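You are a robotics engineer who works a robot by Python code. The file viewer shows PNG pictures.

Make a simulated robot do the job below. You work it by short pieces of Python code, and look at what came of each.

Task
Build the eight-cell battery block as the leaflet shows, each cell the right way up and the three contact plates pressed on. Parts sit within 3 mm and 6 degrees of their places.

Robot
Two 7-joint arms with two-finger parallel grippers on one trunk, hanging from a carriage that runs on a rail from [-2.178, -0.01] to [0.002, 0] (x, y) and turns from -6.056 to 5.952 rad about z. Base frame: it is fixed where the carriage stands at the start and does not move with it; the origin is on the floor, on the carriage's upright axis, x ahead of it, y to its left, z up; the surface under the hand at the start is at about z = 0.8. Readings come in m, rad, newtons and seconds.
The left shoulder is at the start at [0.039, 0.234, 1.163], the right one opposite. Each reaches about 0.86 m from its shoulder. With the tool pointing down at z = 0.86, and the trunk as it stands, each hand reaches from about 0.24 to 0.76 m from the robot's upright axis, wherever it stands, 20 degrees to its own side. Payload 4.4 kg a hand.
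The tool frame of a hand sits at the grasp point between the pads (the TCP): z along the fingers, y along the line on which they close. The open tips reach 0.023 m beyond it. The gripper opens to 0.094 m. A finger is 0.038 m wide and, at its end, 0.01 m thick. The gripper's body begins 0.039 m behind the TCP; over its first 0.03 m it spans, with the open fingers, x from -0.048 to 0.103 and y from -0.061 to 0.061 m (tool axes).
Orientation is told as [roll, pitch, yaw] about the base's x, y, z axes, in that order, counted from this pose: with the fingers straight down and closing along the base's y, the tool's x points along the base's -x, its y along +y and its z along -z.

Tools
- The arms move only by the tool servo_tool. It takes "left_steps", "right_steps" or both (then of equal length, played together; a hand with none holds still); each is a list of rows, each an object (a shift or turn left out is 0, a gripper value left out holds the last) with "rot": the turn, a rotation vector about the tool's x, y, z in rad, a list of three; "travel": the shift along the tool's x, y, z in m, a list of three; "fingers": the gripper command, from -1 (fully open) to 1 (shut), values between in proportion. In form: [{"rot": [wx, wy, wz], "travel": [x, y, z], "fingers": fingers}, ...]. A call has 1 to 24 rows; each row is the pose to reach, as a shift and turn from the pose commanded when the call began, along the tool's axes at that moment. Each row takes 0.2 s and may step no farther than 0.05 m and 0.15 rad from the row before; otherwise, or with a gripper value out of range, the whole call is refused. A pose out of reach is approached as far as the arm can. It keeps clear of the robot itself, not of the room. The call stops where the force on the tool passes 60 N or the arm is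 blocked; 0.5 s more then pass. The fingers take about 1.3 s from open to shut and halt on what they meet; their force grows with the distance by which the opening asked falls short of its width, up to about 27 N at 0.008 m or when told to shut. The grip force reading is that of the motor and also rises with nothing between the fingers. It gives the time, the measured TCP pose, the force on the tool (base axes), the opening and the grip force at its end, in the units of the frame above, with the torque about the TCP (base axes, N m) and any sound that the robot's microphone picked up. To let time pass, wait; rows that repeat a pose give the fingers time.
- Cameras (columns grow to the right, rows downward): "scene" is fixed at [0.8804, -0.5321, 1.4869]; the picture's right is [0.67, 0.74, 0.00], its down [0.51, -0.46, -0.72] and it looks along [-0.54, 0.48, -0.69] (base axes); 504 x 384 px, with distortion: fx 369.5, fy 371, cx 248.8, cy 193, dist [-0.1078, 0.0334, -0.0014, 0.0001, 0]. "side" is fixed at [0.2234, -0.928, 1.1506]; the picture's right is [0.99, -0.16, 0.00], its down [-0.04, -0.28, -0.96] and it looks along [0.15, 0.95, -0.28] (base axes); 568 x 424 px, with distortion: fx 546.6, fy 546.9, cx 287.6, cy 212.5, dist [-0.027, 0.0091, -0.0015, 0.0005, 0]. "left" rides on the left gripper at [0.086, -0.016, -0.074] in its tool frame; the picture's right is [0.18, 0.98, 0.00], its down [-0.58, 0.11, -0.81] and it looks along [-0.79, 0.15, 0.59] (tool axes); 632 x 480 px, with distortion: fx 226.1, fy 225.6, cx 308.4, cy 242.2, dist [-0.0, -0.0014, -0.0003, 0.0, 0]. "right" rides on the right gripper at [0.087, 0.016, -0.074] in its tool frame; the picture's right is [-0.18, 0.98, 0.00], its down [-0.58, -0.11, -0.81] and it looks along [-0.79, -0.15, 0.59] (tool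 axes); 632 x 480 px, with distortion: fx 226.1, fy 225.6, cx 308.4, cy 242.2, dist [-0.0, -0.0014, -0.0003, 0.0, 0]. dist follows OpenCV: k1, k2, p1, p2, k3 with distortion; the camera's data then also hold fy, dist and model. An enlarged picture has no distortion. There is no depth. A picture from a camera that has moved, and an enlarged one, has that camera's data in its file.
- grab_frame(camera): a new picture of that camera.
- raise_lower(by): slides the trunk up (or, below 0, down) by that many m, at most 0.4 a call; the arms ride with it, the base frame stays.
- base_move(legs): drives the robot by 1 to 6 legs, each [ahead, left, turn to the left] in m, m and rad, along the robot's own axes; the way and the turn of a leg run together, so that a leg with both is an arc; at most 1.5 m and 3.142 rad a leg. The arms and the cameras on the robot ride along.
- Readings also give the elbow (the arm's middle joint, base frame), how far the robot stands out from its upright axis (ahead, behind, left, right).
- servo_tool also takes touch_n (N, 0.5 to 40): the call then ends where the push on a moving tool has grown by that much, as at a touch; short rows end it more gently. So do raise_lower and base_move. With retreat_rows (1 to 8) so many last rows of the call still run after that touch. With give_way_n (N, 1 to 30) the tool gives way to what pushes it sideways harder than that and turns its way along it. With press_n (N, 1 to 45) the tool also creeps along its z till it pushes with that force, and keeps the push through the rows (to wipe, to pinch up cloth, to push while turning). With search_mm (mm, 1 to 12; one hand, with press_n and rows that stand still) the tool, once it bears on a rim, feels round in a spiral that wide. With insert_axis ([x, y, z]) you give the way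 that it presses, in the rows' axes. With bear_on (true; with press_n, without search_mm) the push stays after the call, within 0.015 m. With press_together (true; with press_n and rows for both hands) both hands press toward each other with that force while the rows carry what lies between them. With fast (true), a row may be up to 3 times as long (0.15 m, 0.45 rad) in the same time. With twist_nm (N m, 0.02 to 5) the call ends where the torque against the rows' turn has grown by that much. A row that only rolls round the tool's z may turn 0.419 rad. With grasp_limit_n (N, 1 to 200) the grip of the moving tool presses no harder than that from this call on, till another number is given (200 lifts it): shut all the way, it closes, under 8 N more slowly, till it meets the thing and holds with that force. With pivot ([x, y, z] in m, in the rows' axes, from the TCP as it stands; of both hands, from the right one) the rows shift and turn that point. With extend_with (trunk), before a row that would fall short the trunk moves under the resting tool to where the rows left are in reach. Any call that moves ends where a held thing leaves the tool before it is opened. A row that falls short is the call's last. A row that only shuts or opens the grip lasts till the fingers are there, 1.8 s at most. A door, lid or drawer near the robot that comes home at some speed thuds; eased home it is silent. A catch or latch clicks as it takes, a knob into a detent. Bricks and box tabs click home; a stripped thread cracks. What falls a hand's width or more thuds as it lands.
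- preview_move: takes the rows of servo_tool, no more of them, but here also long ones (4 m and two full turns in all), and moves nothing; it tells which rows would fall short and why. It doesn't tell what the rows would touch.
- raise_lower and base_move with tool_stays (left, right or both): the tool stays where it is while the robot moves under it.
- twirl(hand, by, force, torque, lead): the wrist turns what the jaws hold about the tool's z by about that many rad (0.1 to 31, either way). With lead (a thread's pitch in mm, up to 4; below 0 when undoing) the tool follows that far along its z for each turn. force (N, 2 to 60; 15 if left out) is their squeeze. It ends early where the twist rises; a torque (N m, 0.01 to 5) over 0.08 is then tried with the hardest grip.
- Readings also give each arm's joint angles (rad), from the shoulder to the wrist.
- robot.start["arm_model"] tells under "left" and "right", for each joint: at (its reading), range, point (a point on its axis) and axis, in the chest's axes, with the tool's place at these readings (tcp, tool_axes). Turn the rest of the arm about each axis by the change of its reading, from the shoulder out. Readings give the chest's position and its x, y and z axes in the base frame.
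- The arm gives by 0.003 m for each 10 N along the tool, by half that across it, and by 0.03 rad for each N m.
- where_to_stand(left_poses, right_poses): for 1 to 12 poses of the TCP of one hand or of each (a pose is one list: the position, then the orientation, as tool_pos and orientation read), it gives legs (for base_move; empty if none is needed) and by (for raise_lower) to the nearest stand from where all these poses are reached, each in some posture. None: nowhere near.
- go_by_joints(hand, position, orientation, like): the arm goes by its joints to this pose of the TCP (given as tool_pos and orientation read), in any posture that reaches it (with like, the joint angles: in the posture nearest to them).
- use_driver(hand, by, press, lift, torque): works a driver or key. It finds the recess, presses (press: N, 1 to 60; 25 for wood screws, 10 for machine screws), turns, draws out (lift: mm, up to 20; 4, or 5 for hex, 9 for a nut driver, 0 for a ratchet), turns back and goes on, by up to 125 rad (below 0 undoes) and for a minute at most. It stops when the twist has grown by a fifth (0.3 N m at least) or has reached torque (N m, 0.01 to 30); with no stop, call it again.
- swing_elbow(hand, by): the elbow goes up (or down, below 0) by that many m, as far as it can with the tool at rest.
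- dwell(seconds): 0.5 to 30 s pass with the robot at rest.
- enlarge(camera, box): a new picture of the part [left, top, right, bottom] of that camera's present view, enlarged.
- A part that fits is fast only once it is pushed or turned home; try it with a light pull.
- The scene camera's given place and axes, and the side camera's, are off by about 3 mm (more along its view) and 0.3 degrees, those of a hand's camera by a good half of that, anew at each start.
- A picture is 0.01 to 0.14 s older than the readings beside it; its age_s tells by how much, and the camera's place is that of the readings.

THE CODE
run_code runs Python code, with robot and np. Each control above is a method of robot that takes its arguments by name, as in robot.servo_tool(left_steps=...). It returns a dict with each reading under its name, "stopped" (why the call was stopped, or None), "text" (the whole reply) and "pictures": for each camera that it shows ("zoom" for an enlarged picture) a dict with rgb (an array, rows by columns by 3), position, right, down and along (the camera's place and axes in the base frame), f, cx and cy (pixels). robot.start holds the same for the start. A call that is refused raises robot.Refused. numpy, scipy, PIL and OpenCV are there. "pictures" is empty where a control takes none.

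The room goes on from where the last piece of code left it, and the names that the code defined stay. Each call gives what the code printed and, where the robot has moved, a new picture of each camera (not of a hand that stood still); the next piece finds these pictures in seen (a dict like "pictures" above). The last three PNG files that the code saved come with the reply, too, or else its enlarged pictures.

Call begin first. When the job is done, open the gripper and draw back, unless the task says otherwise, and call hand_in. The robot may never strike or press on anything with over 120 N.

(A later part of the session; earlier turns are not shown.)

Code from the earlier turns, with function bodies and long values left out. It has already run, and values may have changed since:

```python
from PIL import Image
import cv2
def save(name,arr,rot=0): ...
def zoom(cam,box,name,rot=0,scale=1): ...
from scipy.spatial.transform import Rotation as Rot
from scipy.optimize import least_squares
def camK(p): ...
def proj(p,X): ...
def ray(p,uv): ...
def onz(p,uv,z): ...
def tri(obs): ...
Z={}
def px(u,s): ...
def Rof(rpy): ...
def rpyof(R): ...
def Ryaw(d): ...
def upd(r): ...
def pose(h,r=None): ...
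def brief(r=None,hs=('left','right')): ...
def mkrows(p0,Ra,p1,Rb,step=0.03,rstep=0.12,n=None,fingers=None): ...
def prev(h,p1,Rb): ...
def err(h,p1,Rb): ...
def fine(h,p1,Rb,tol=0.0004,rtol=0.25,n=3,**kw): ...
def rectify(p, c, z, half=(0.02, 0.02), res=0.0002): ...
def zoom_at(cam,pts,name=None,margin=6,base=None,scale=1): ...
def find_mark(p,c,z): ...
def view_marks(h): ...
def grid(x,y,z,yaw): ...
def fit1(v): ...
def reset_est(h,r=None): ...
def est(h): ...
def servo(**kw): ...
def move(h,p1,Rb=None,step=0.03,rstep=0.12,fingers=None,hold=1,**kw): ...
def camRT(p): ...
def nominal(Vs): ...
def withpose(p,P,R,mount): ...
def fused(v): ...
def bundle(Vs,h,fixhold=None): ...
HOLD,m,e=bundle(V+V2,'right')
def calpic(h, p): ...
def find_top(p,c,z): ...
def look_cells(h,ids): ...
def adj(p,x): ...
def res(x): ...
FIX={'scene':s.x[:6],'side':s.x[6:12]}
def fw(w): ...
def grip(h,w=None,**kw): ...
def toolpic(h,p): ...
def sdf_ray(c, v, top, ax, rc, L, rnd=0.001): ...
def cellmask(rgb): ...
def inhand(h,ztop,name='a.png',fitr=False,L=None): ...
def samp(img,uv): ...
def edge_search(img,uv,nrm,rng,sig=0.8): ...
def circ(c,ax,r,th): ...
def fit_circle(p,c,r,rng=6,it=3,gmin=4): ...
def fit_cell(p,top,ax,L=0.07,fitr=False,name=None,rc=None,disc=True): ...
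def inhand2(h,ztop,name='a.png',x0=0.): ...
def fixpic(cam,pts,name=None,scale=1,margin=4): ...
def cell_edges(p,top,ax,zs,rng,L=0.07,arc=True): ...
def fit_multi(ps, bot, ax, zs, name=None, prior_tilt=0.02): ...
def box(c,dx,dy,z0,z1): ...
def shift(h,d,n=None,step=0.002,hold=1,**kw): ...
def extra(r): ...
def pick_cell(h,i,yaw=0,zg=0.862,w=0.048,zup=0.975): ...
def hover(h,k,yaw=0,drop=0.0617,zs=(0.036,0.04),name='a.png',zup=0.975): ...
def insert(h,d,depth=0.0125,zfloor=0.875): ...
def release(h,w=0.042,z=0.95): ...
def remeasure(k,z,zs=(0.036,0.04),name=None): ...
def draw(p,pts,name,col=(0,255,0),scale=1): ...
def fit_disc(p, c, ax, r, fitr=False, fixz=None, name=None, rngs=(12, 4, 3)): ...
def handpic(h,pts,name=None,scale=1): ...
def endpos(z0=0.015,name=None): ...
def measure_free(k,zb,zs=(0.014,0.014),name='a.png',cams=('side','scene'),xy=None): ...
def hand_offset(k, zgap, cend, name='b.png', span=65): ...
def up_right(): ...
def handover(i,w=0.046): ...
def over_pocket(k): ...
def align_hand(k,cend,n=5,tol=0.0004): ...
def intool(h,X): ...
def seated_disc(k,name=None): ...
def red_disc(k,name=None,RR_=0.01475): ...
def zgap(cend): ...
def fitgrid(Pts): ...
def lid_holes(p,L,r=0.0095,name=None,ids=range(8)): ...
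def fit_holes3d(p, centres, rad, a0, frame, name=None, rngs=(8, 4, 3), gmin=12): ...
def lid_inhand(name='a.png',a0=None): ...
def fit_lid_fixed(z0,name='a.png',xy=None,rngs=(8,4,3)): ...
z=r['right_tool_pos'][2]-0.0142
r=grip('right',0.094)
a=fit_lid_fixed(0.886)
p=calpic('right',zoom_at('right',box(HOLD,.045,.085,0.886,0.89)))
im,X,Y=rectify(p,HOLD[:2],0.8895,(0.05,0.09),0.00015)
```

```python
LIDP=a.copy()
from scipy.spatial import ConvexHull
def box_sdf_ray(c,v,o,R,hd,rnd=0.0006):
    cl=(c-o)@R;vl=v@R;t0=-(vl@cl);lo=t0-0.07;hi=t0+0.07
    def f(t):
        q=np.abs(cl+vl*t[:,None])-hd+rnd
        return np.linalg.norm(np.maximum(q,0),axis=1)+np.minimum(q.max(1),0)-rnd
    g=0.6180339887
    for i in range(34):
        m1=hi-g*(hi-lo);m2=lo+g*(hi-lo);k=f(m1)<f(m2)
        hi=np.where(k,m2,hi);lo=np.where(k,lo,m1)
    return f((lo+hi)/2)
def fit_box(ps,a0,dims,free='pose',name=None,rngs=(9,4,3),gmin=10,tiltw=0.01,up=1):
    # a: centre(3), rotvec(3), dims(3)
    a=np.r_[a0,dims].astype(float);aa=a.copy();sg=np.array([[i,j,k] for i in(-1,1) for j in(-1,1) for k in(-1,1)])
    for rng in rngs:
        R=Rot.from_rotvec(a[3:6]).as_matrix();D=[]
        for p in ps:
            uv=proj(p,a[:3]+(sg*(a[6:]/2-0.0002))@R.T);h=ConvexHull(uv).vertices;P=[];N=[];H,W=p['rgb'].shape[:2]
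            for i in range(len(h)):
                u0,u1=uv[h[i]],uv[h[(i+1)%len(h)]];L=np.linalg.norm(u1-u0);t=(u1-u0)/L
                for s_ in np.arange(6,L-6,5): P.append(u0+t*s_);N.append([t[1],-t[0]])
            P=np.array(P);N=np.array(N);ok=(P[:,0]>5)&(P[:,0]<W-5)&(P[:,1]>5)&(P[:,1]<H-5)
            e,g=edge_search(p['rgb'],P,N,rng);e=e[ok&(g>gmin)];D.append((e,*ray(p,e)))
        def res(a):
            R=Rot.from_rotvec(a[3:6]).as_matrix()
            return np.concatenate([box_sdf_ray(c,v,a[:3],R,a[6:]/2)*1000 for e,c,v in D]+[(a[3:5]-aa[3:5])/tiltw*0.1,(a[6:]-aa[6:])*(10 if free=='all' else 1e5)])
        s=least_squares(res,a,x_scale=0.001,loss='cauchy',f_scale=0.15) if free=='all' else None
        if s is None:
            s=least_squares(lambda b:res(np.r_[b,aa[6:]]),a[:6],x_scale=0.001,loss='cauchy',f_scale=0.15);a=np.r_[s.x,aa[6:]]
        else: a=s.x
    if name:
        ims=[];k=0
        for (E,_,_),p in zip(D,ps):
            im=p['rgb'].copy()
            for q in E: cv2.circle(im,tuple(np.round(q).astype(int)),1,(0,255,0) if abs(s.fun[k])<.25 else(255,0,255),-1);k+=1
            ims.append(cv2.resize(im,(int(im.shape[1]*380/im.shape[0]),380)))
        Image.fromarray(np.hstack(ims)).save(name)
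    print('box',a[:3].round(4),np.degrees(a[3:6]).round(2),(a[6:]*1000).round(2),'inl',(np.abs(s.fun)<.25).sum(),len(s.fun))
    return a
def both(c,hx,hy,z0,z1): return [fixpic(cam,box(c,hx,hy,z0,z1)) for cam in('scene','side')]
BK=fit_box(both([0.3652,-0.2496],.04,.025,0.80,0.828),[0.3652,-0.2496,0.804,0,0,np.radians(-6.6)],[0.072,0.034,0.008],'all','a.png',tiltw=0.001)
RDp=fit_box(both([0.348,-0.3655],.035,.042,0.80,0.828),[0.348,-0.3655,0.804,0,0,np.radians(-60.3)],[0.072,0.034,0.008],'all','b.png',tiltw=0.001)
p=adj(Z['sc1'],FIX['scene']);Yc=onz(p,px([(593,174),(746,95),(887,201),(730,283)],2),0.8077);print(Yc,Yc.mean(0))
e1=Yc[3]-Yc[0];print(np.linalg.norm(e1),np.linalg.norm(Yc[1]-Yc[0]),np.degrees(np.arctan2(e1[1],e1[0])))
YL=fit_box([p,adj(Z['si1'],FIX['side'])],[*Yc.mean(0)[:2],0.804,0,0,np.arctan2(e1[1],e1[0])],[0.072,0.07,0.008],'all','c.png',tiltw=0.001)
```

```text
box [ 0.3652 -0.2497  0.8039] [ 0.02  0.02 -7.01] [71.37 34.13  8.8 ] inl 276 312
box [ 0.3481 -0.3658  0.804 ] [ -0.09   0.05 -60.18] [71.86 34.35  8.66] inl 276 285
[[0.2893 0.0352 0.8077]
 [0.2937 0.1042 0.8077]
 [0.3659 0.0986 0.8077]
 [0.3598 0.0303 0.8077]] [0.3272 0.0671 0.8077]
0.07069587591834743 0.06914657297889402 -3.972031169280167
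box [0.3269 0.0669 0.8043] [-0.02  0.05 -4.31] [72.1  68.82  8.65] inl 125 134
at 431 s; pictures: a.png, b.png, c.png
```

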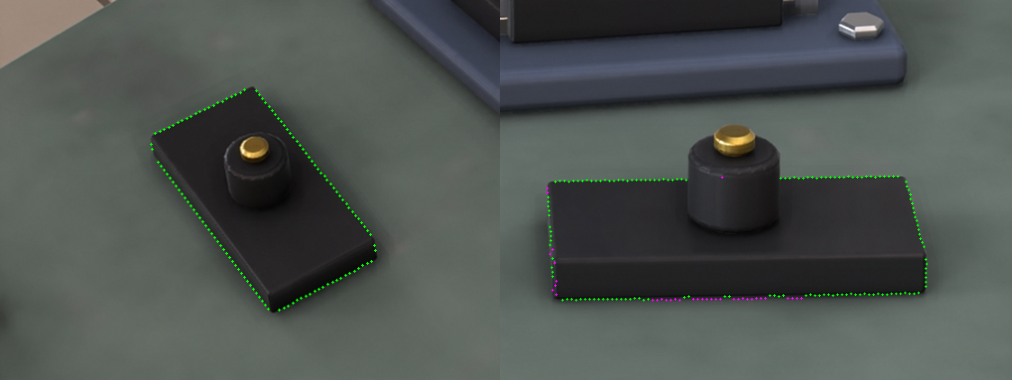

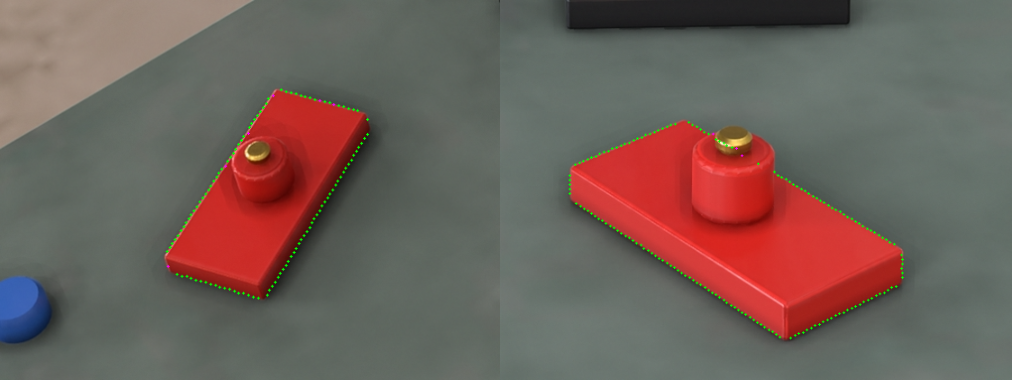

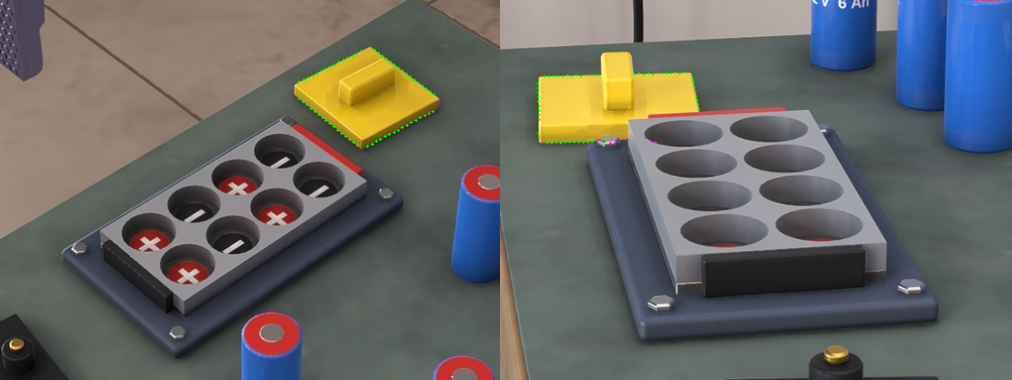

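```python
def pick_plate(h,B,yaw,w=0.04,zg=0.8328,wr=(0.009,0.021)):
    R=Ryaw(yaw)
    move(h,[B[0],B[1],0.97],R,fingers=fw(w),hold=0)
    move(h,[B[0],B[1],0.865],R,step=0.015,hold=2,touch_n=6)
    r=move(h,[B[0],B[1],zg],R,step=0.003,hold=2,touch_n=4)
    if r['stopped']: return False
    r=grip(h);brief(hs=[h])
    if not wr[0]<r[h+'_gripper_width']<wr[1]: return False
    move(h,[B[0],B[1],0.86],R,step=0.008,hold=0)
    r=move(h,[B[0],B[1],0.96],R,step=0.02,hold=1);brief(hs=[h])
    return True
def plate_inhand(h,dims,name='a.png'):
    p=handpic(h,box([0,0],dims[0]/2+.005,dims[1]/2+.005,0.022,0.035))
    return fit_box([p],[0,0,0.0288,0,0,0],dims,name=name,rngs=(12,5,3),tiltw=0.003)
PD=[0.0718,0.0343,0.0086]
def bay(dy):
    c,s=np.cos(HOLD[3]),np.sin(HOLD[3]);return np.array([LIDP[0]-s*dy,LIDP[1]+c*dy])
y0=np.degrees(HOLD[3])
if pick_plate('right',BK,np.degrees(BK[5])):
    ih=plate_inhand('right',PD,'b.png')
    t=bay(-0.0546)
    move('right',[t[0],t[1],0.96],Ryaw(y0),step=0.02,hold=1)
    move('right',[t[0],t[1],0.886+0.033+0.009],Ryaw(y0),step=0.005,hold=3,touch_n=3)
    ps=both(t,.04,.025,0.885,0.91)
    b=fit_box(ps,[t[0],t[1],0.8992,0,0,HOLD[3]],PD,name='a.png');print((b[:2]-t)*1000)
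    brief(hs=['right'])
```

```text
R t 441.3 p [ 0.3645 -0.2508  0.833 ] rpy [ 0.  -0.1 -7.3] F [0.7, 0.1, -0.1] T [0.0, -0.05, 0.04] w 0.0167 gf 26.9 q [ 1.36  0.98 -2.    2.17  1.1  -1.17  1.45]
R t 443.8 p [ 0.364  -0.249   0.9614] rpy [ 0.  -0.1 -7.3] F [-0.3, 0.4, -0.9] T [0.05, -0.04, 0.01] w 0.0167 gf 26.6 q [ 1.56  1.06 -1.85  2.34  1.37 -1.37  1.42]
box [-0.0009 -0.0006  0.0302] [ 1.05  0.05 -0.06] [71.8 34.3  8.6] inl 119 128
box [ 0.3628 -0.139   0.898 ] [0.19 0.16 0.41] [71.8 34.3  8.6] inl 155 182
[-0.4276 -1.0304]
R t 447.8 p [ 0.3617 -0.1389  0.9277] rpy [0.1 0.2 0.2] F [-0.7, -0.9, 0.3] T [0.01, 0.02, 0.02] w 0.0167 gf 26.6 q [ 1.46  0.71 -1.84  2.26  1.28 -1.36  1.59]
at 448 s; pictures: scene, right, side, b.png, a.png
```

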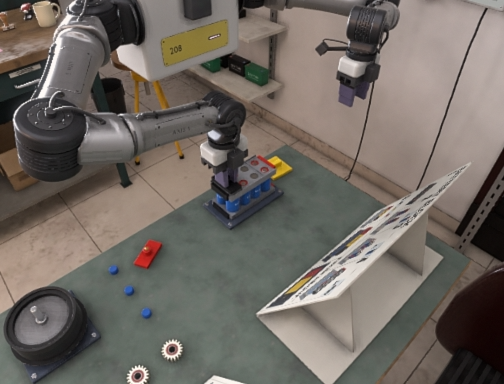

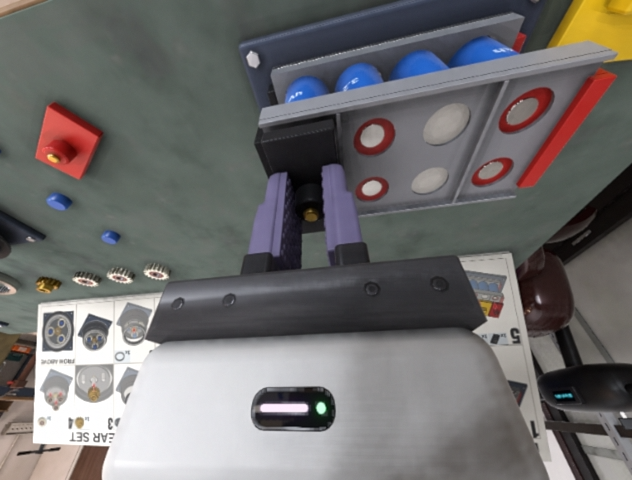

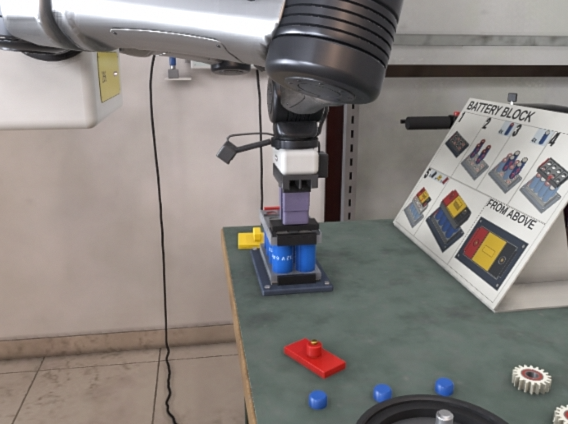

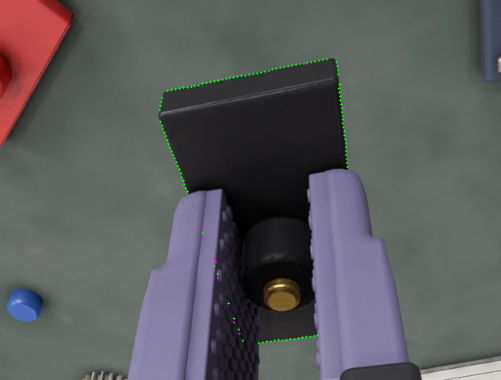

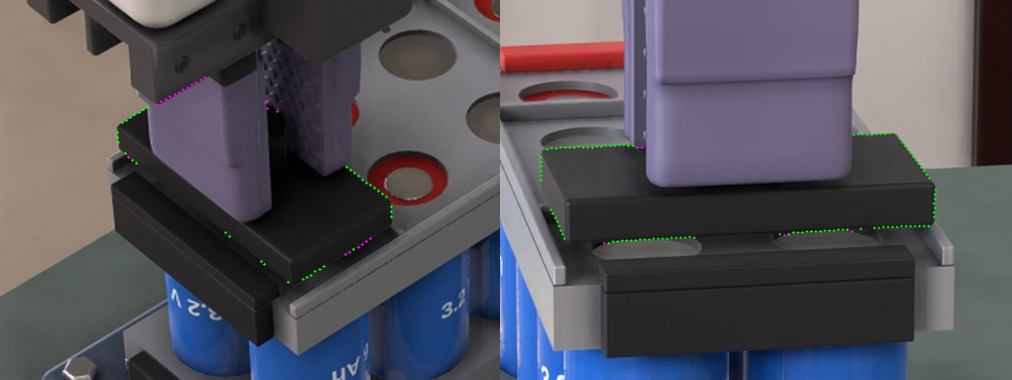

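```python
def plate_off(t,z,dims,name='a.png',yaw=None):
    ps=both(t,dims[0]/2+.005,dims[1]/2+.008,0.885,0.91)
    b=fit_box(ps,[t[0],t[1],z,0,0,HOLD[3]],dims,name=name,rngs=(7,4,3));o=b[:2]-t;print('off',(o*1000).round(2),'bottom over lid',round((b[2]-dims[2]/2-0.886)*1000,2));return b,o
shift('right',[0.0004,0.0011,-0.002],hold=3)
b,o=plate_off(t,0.896,PD,None)
r=shift('right',[-o[0]*.5,-o[1]*.5,-0.009],step=0.0007,touch_n=4);brief(hs=['right']);print(extra(r))
b,o=plate_off(t,r['right_tool_pos'][2]-0.0297,PD)
p=handpic('right',box([0,0],.045,.025,0.02,0.035),'b.png',1.3)
```

```text
box [ 0.3638 -0.138   0.8968] [0.23 0.21 0.5 ] [71.8 34.3  8.6] inl 146 162
off [ 0.55 -0.03] bottom over lid 6.48
R t 451.9 p [ 0.3627 -0.1375  0.9195] rpy [0.  0.2 0.2] F [-0.5, 0.1, 1.1] T [-0.05, -0.03, -0.02] w 0.0167 gf 26.5 q [ 1.45  0.7  -1.85  2.25  1.27 -1.35  1.59]
STOPPED: stopped in row 12 (right hand): the force on the tool changed by as much as was asked; the commanded pose now lies on the row's line, as far along as the tool got
heard snap
{'heard': 'snap', 'stopped in row 12 (right hand)': "the force on the tool changed by as much as was asked; the commanded pose now lies on the row's line, as far along as the tool got"}
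box [ 0.3639 -0.1381  0.8907] [0.32 0.52 0.92] [71.8 34.3  8.6] inl 100 129
off [ 0.62 -0.13] bottom over lid 0.37
at 452 s; pictures: scene, right, side, a.png, b.png
```

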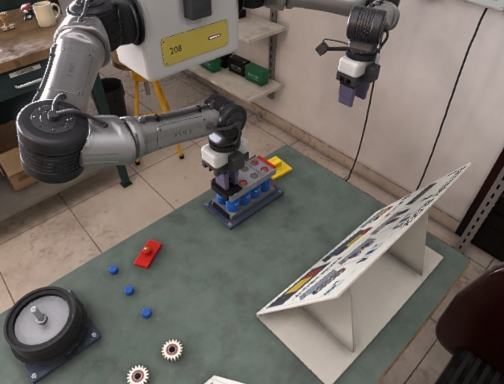

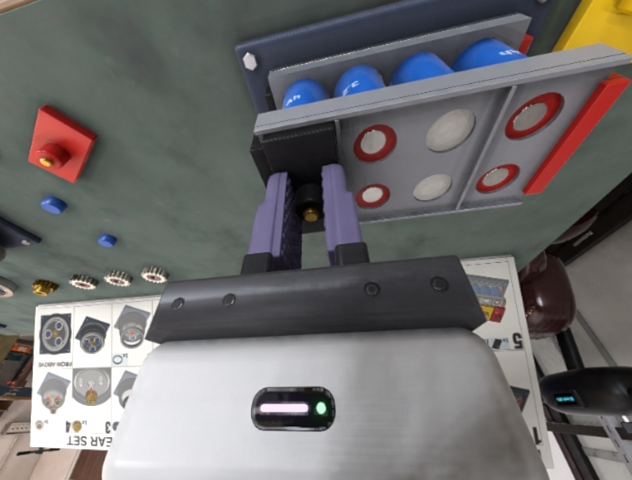

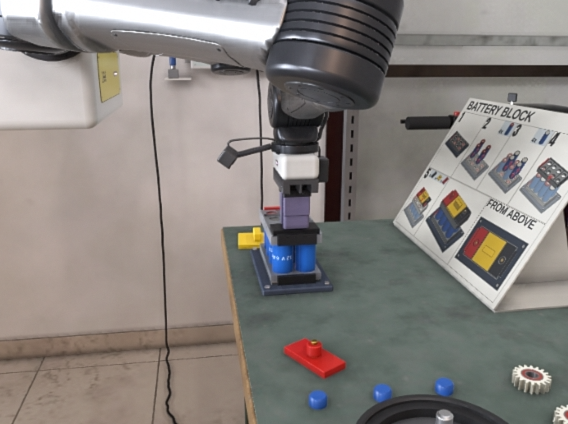

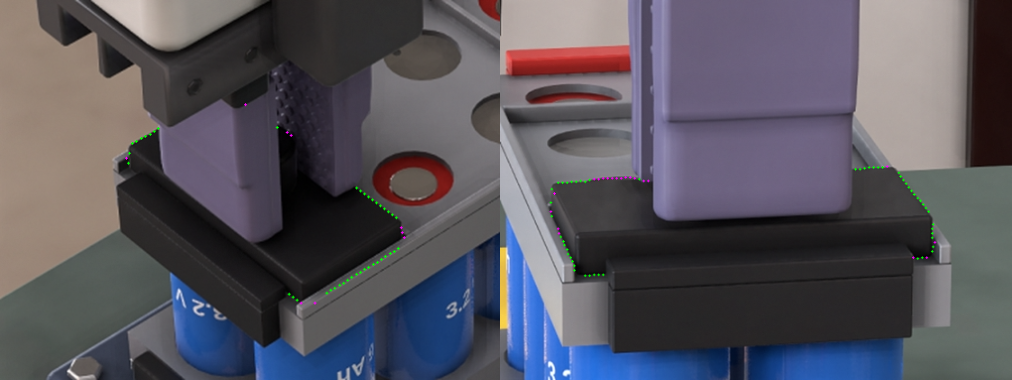

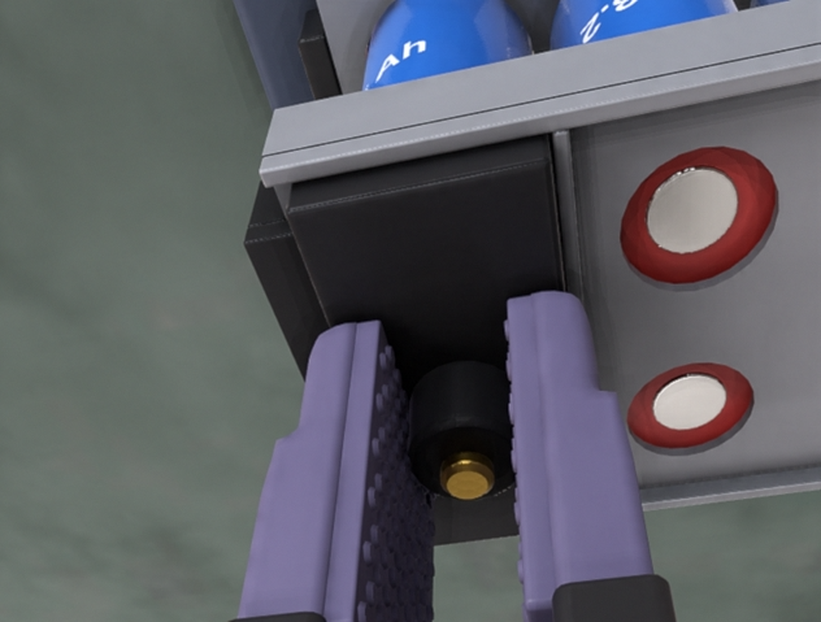

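```python
r=servo(right_steps=[{}]*10,press_n=22);brief(hs=['right']);print(extra(r))
b,o=plate_off(t,0.8905,PD,None)
r=servo(right_steps=[{}]*4);print(extra(r))
# ease off the push, then pull lightly
for i in range(8):
    fz=r['right_mean force'][2]
    if fz<-2.5: break
    dz=float(np.clip(0.0003*fz,0.0008,0.004))
    r=servo(right_steps=[{'travel':[0,0,-dz]}]*4);print(round(dz*1000,1),r['right_tool_pos'],extra(r))
    if r['right_tool_pos'][2]>0.9225: break
reset_est('right')
b,o=plate_off(t,0.8905,PD,'a.png');a=fit_lid_fixed(0.886,'b.png')
```

```text
R t 454.0 p [ 0.3628 -0.1376  0.9193] rpy [ 0.2 -0.1  0.3] F [-4.7, -0.7, 21.7] T [-0.05, 0.07, 0.01] w 0.0167 gf 26.9 q [ 1.44  0.7  -1.85  2.25  1.26 -1.35  1.59]
{'left_mean force': [-0.21, -0.12, -0.06], 'right_mean force': [-4.03, -0.82, 19.81]}
box [ 0.3641 -0.1381  0.8905] [0.48 0.37 0.79] [71.8 34.3  8.6] inl 99 130
off [ 0.83 -0.17] bottom over lid 0.23
{'left_mean force': [0.02, -0.4, 0.02], 'right_mean force': [-4.17, -0.96, 20.73]}
4.0 [0.3629, -0.1375, 0.9194] {'left_mean force': [0.06, 0.07, 0.0], 'right_mean force': [-1.99, -0.26, 10.02]}
est off right [ 0.1  0.5 -4.9] [-0.1 -0.  -0. ]
3.0 [0.3629, -0.1371, 0.9194] {'left_mean force': [-0.01, 0.11, 0.29], 'right_mean force': [-0.53, -2.19, 2.8]}
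0.8 [0.3628, -0.1372, 0.9194] {'left_mean force': [-0.17, -0.19, -0.08], 'right_mean force': [-0.05, -0.4, -0.52]}
0.8 [0.3628, -0.1379, 0.9217] {'left_mean force': [0.07, -0.26, 0.26], 'right_mean force': [0.0, -0.38, -0.82]}
0.8 [0.3628, -0.1379, 0.9216] {'left_mean force': [-0.04, 0.0, -0.09], 'right_mean force': [0.03, -0.04, -0.58]}
0.8 [0.3636, -0.1382, 0.9212] {'left_mean force': [-0.19, 0.0, 0.32], 'right_mean force': [-0.07, 0.12, -0.91]}
0.8 [0.3628, -0.1379, 0.9225] {'left_mean force': [0.01, -0.43, -0.09], 'right_mean force': [0.03, -0.18, -0.53]}
0.8 [0.3627, -0.1384, 0.9237] {'left_mean force': [-0.17, 0.39, 0.16], 'right_mean force': [-0.03, -0.19, -0.32]}
box [ 0.3639 -0.1366  0.8902] [1.71 1.36 4.01] [71.8 34.3  8.6] inl 105 150
off [0.64 1.31] bottom over lid -0.15
lid off [-2.89  3.37] z 0.8852 rot [0.45 0.45 0.15] 282
at 462 s; pictures: scene, right, side, a.png, b.png
```

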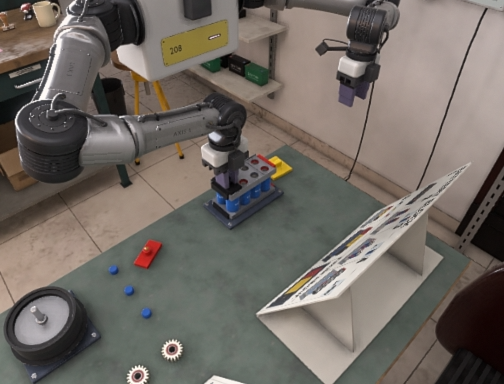

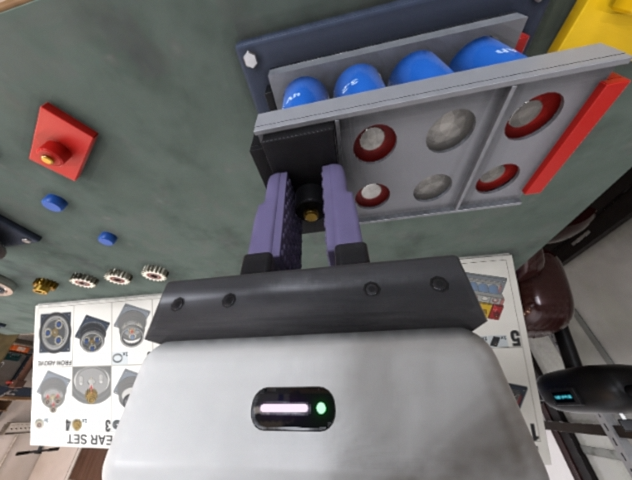

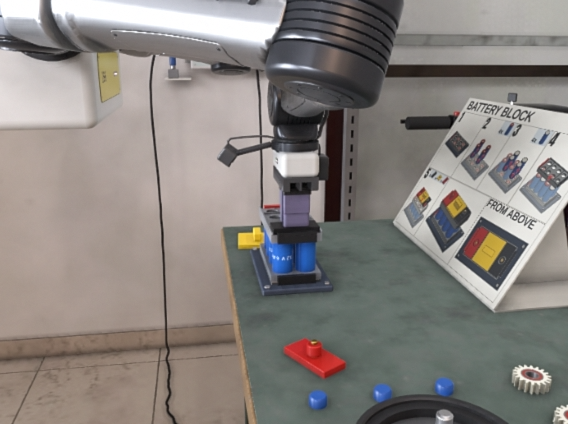

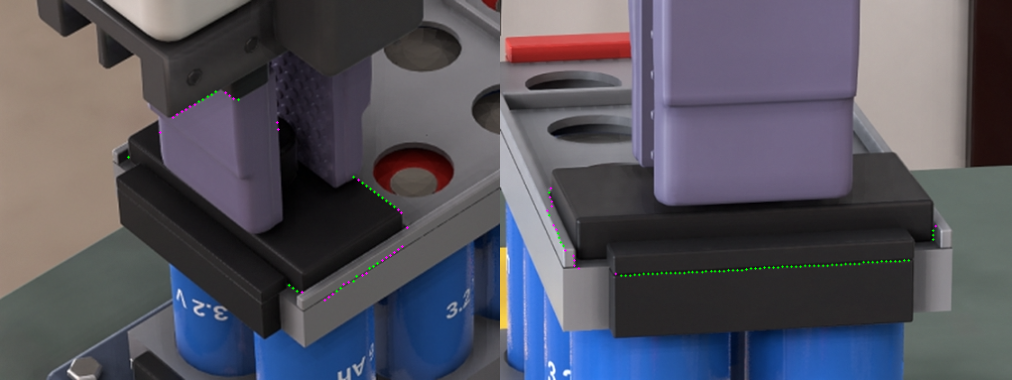

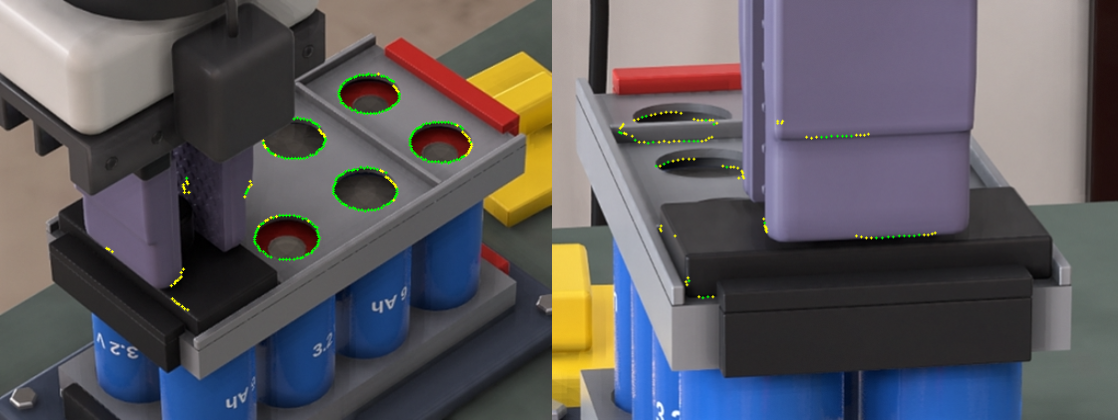

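```python
r=shift('right',[0,0,-0.007],step=0.0007,touch_n=5);brief(hs=['right']);print(extra(r))
r=servo(right_steps=[{}]*6,press_n=10);print(extra(r))
r=shift('right',[0,0,0.002],hold=2);print(extra(r))
r=grip('right',0.03);print(extra(r));reset_est('right')
p,R=est('right')
move('right',[p[0],p[1],0.945],None,step=0.008,hold=0)
move('right',[0.38,-0.22,0.99],None,step=0.02,hold=1)
a=fit_lid_fixed(0.886,'b.png')
b,o=plate_off(t,0.8905,PD,'a.png')
```

```text
R t 464.4 p [ 0.3623 -0.138   0.9206] rpy [ 0.2 -0.1  0.3] F [-0.8, -0.1, 0.7] T [-0.06, -0.01, -0.04] w 0.0167 gf 26.8 q [ 1.44  0.71 -1.84  2.25  1.26 -1.36  1.58]
STOPPED: stopped in row 9 (right hand): the force on the tool changed by as much as was asked; the commanded pose now lies on the row's line, as far along as the tool got
{'stopped in row 9 (right hand)': "the force on the tool changed by as much as was asked; the commanded pose now lies on the row's line, as far along as the tool got"}
{'left_mean force': [0.04, -0.11, -0.18], 'right_mean force': [-1.79, -0.77, 9.05]}
{'left_mean force': [0.43, 0.17, 0.3], 'right_mean force': [-2.49, -1.7, 5.53]}
{'left_mean force': [0.01, -0.01, -0.1], 'right_mean force': [-0.2, -0.25, 0.1]}
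lid off [0.44 0.4 ] z 0.886 rot [0.07 0.16 0.39] 547
box [ 0.364  -0.1381  0.8907] [0.31 0.23 1.23] [71.8 34.3  8.6] inl 137 180
off [ 0.75 -0.12] bottom over lid 0.39
at 471 s; pictures: scene, right, side, b.png, a.png
```

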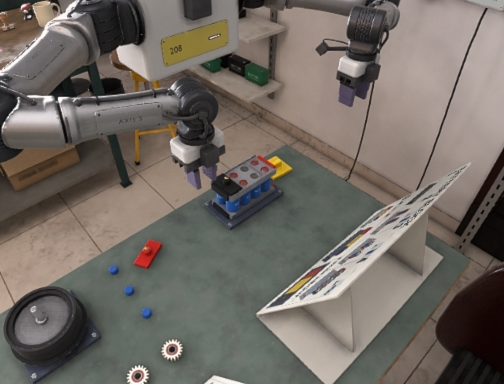

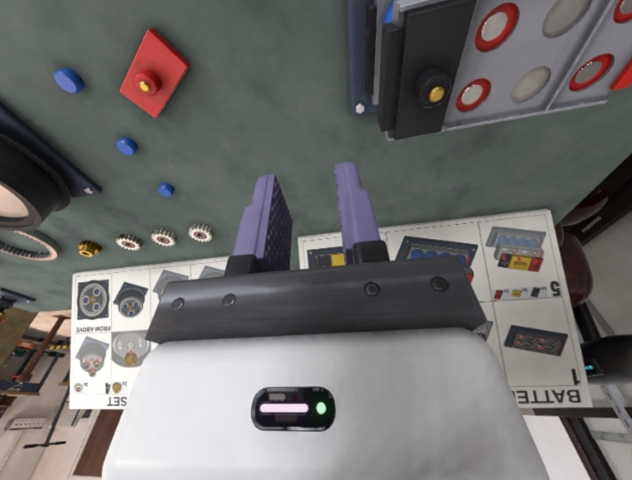

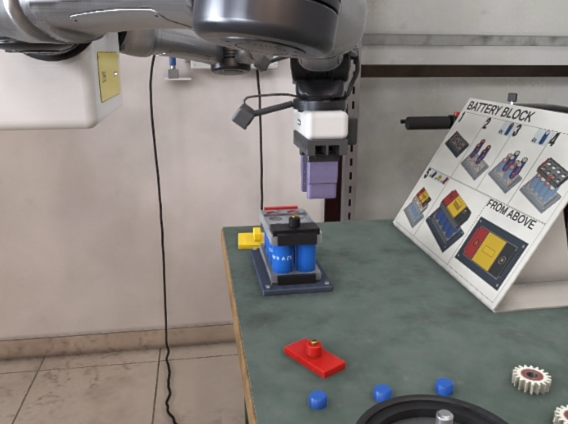

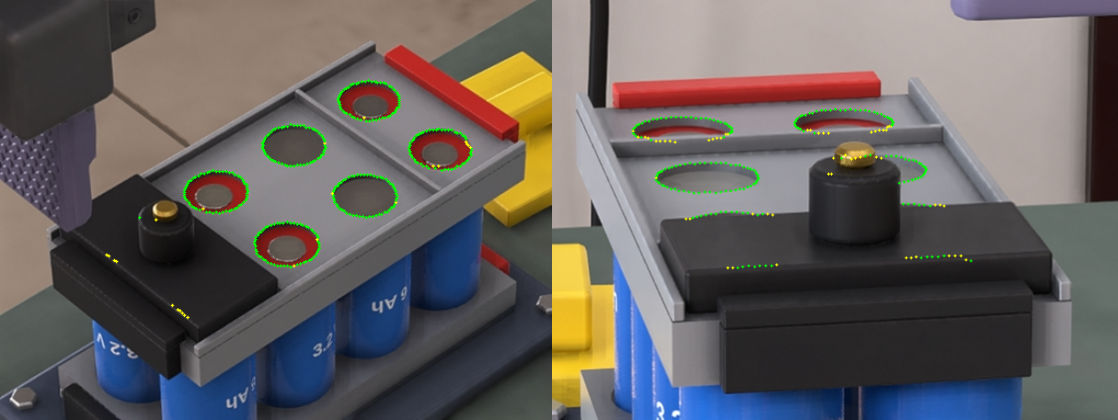

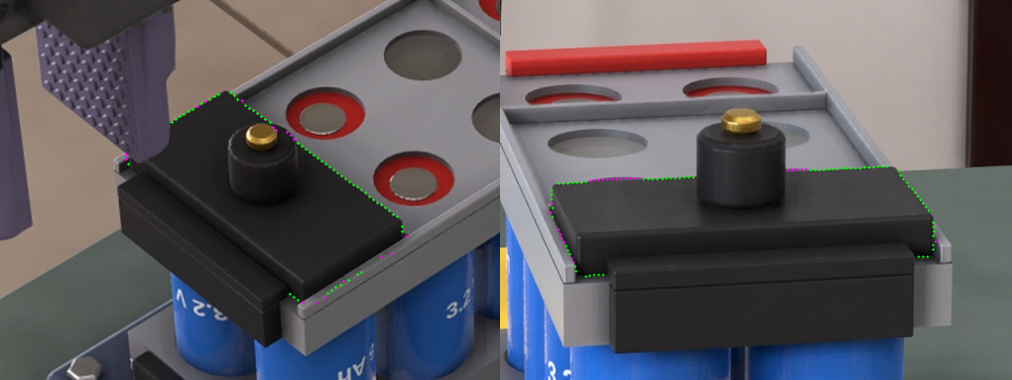

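```python
LIDP=a.copy()
def bay(dy):
    c,s=np.cos(LIDP[5]),np.sin(LIDP[5]);return np.array([LIDP[0]-s*dy,LIDP[1]+c*dy])
y0=np.degrees(LIDP[5])
move('right',[0.40,-0.36,1.0],Ryaw(-20),hold=0)
YD=[0.072,0.0688,0.0086]
print(prev('left',[YL[0],YL[1],0.8328],Ryaw(np.degrees(YL[5])-90)))
if pick_plate('left',YL,np.degrees(YL[5])-90,w=0.036):
    ih=plate_inhand('left',[YD[1],YD[0],YD[2]],'b.png')
    t=bay(0)
    move('left',[t[0],t[1],0.96],Ryaw(y0-90),step=0.02,hold=1)
    move('left',[t[0],t[1],0.886+0.033+0.012],Ryaw(y0-90),step=0.005,hold=3,touch_n=3)
    b,o=plate_off(t,0.902,YD)
    brief(hs=['left'])
```

```text
every row is in reach
L t 484.3 p [0.3264 0.067  0.8316] rpy [ -0.1  -0.1 -94.7] F [0.1, -0.1, 0.6] T [0.0, 0.02, -0.02] w 0.013 gf 27.2 q [ 1.04  0.52 -1.69  2.13  0.97 -1.51  0.01]
L t 486.9 p [0.3263 0.0674 0.959 ] rpy [ -0.3   0.1 -94.8] F [0.3, 0.3, -0.9] T [-0.01, 0.01, 0.0] w 0.013 gf 27.0 q [ 1.23  0.52 -1.52  2.31  1.28 -1.68  0.11]
box [ 0.0004 -0.0002  0.0287] [-0.06 -0.01  0.05] [68.8 72.   8.6] inl 205 221
box [ 0.3639 -0.0827  0.9015] [0.29 0.27 0.92] [72.  68.8  8.6] inl 250 272
off [0.61 0.49] bottom over lid 11.21
L t 491.1 p [ 0.3635 -0.0833  0.9287] rpy [ -0.1   0.1 -89. ] F [0.4, -0.6, -0.1] T [-0.03, 0.02, -0.01] w 0.013 gf 27.1 q [ 1.2   0.1  -1.55  1.86  1.22 -1.66  0.18]
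at 491 s; pictures: scene, right, left, side, b.png, a.png
```

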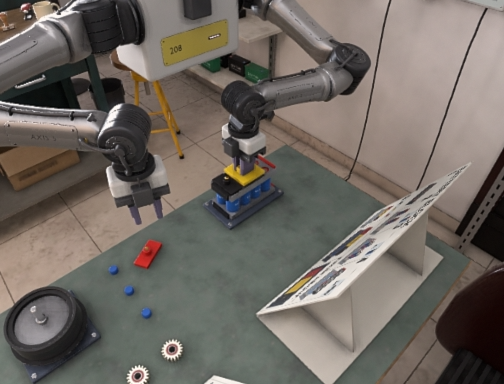

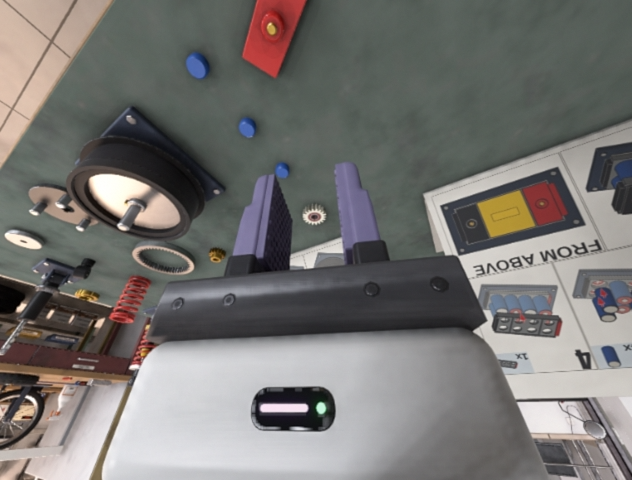

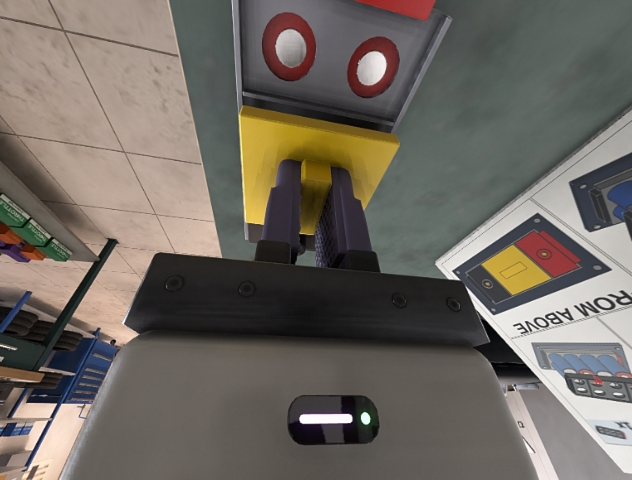

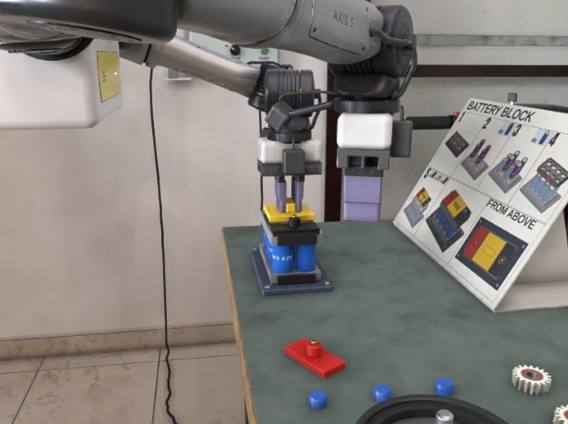

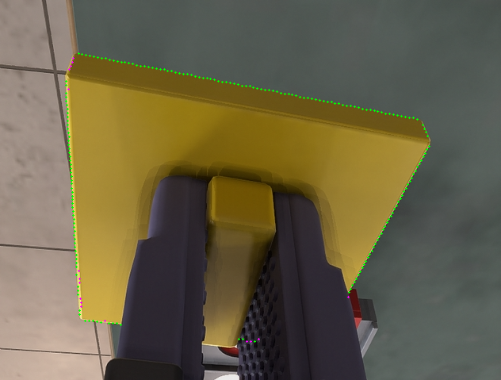

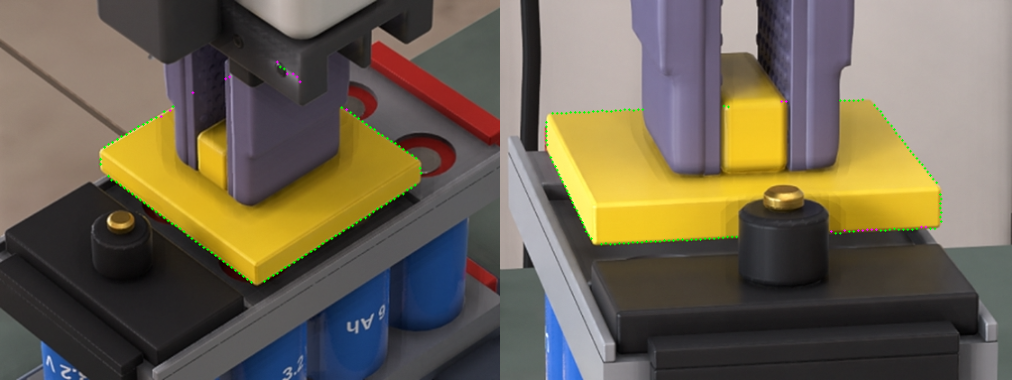

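```python
shift('left',[-o[0]*.8,-o[1]*.8,-0.0055],hold=3,touch_n=4)
b,o=plate_off(t,0.896,YD,None)
r=shift('left',[-o[0]*.5,-o[1]*.5,-0.009],step=0.0007,touch_n=4);brief(hs=['left']);print(extra(r))
b,o=plate_off(t,r['left_tool_pos'][2]-0.0285,YD)
p=handpic('left',box([0,0],.045,.045,0.02,0.035),'b.png',1.3)
```

```text
box [ 0.3629 -0.0836  0.8967] [0.4  0.29 0.98] [72.  68.8  8.6] inl 204 223
off [-0.36 -0.39] bottom over lid 6.45
L t 495.4 p [ 0.3625 -0.0834  0.9192] rpy [  0.1  -0.1 -89.2] F [-0.2, -0.5, 0.4] T [0.05, 0.07, 0.02] w 0.013 gf 27.1 q [ 1.19  0.1  -1.56  1.86  1.19 -1.65  0.18]
STOPPED: stopped in row 12 (left hand): the force on the tool changed by as much as was asked; the commanded pose now lies on the row's line, as far along as the tool got
heard snap
{'heard': 'snap', 'stopped in row 12 (left hand)': "the force on the tool changed by as much as was asked; the commanded pose now lies on the row's line, as far along as the tool got"}
box [ 0.3626 -0.0841  0.8911] [ 0.88 -1.67 -0.1 ] [72.  68.8  8.6] inl 136 187
off [-0.68 -0.93] bottom over lid 0.83
at 495 s; pictures: scene, left, side, a.png, b.png
```

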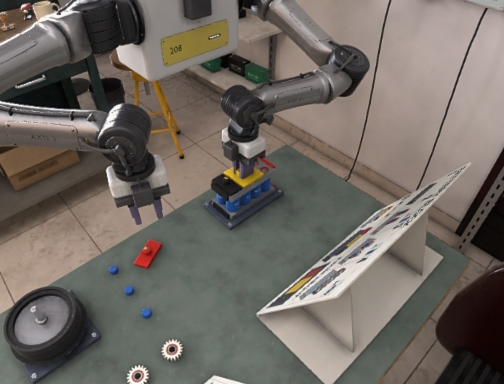

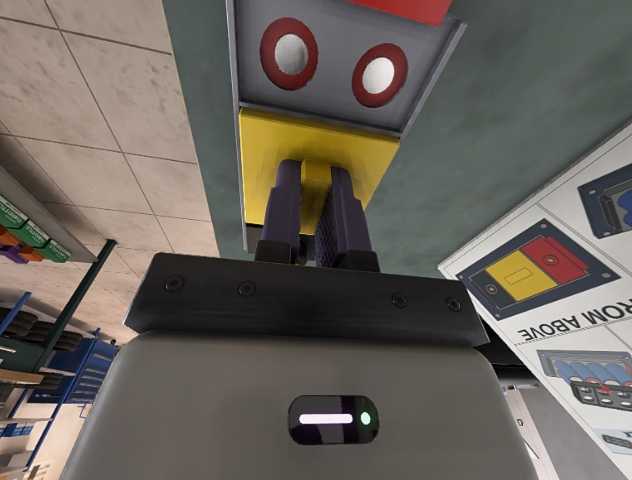

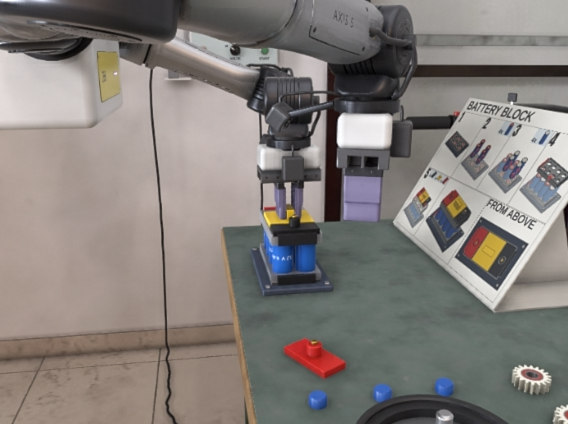

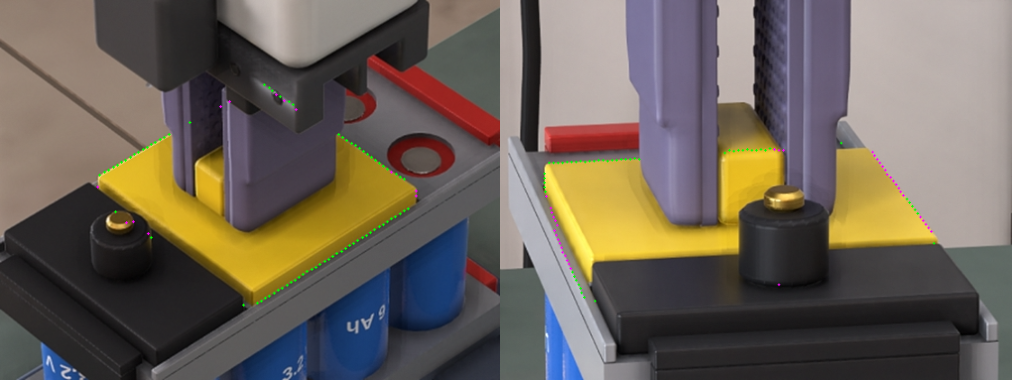

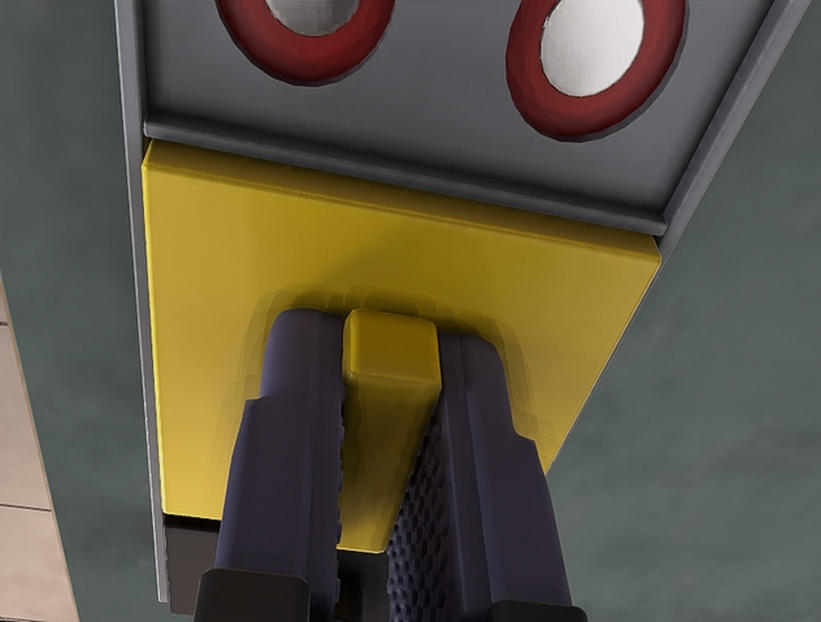

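```python
def press_release(h,n=20,w=0.03):
    r=servo(**{h+'_steps':[{}]*10},press_n=n);brief(hs=[h]);print(extra(r))
    fz=r[h+'_ft_force'][2]
    r=servo(**{h+'_steps':[{'travel':[0,0,-0.00028*max(fz-3,0)]}]*4});print(extra(r))
    reset_est(h)
    r=grip(h,w);print(extra(r))
    p,R=est(h)
    move(h,[p[0],p[1],0.945],None,step=0.008,hold=0)
    move(h,[p[0],p[1],0.99],None,step=0.02,hold=0)
press_release('left')
move('left',[0.40,0.24,1.05],Ryaw(-10),hold=1)
b,o=plate_off(bay(0),0.8905,YD,None)
if pick_plate('right',RDp,np.degrees(RDp[5])):
    ih=plate_inhand('right',PD,'b.png')
    t=bay(0.0546)
    move('right',[t[0],t[1],0.965],Ryaw(y0),step=0.02,hold=1)
    move('right',[t[0],t[1],0.886+0.033+0.012],Ryaw(y0),step=0.005,hold=3,touch_n=3)
    b,o=plate_off(t,0.902,PD)
    brief(hs=['right'])
```

```text
L t 497.7 p [ 0.3626 -0.0834  0.9191] rpy [  0.1  -0.2 -89.2] F [-3.9, 2.6, 20.5] T [0.13, 0.17, 0.01] w 0.013 gf 26.7 q [ 1.18  0.1  -1.56  1.86  1.19 -1.65  0.18]
{'left_mean force': [-2.79, 2.77, 17.92], 'right_mean force': [0.11, 0.0, 0.04]}
est off left [ 0.  -0.  -4.8] [0. 0. 0.]
{'left_mean force': [-0.88, 0.86, 6.93], 'right_mean force': [-0.03, -0.3, 0.23]}
{'left_mean force': [-0.1, -0.03, -0.17], 'right_mean force': [-0.17, -0.04, -0.04]}
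box [ 0.3633 -0.0836  0.8908] [0.09 0.2  0.92] [72.  68.8  8.6] inl 164 213
off [ 0.06 -0.38] bottom over lid 0.48
R t 516.0 p [ 0.3496 -0.366   0.8327] rpy [ -0.1  -0.2 -60.4] F [0.4, -0.4, 0.0] T [0.02, 0.02, 0.01] w 0.0166 gf 26.7 q [ 1.27  1.27 -1.93  2.12  1.12 -1.09  2.03]
R t 518.8 p [ 0.3496 -0.3667  0.9601] rpy [  0.2   0.5 -60.2] F [-0.1, -0.2, 0.0] T [0.0, -0.04, 0.01] w 0.0166 gf 27.4 q [ 1.45  1.41 -1.75  2.29  1.36 -1.36  1.96]
box [ 0.0003 -0.0005  0.0292] [0.13 0.02 0.17] [71.8 34.3  8.6] inl 125 133
box [ 0.3623 -0.0296  0.9021] [0.44 0.13 0.63] [71.8 34.3  8.6] inl 205 217
off [-0.31 -0.97] bottom over lid 11.76
R t 524.9 p [ 0.362  -0.0296  0.9312] rpy [ 0.1 -0.2  0.5] F [0.6, -0.2, 0.4] T [-0.01, 0.01, 0.0] w 0.0166 gf 27.2 q [ 1.47  0.39 -1.82  2.12  1.33 -1.38  1.76]
at 525 s; pictures: scene, right, left, side, b.png, a.png
```

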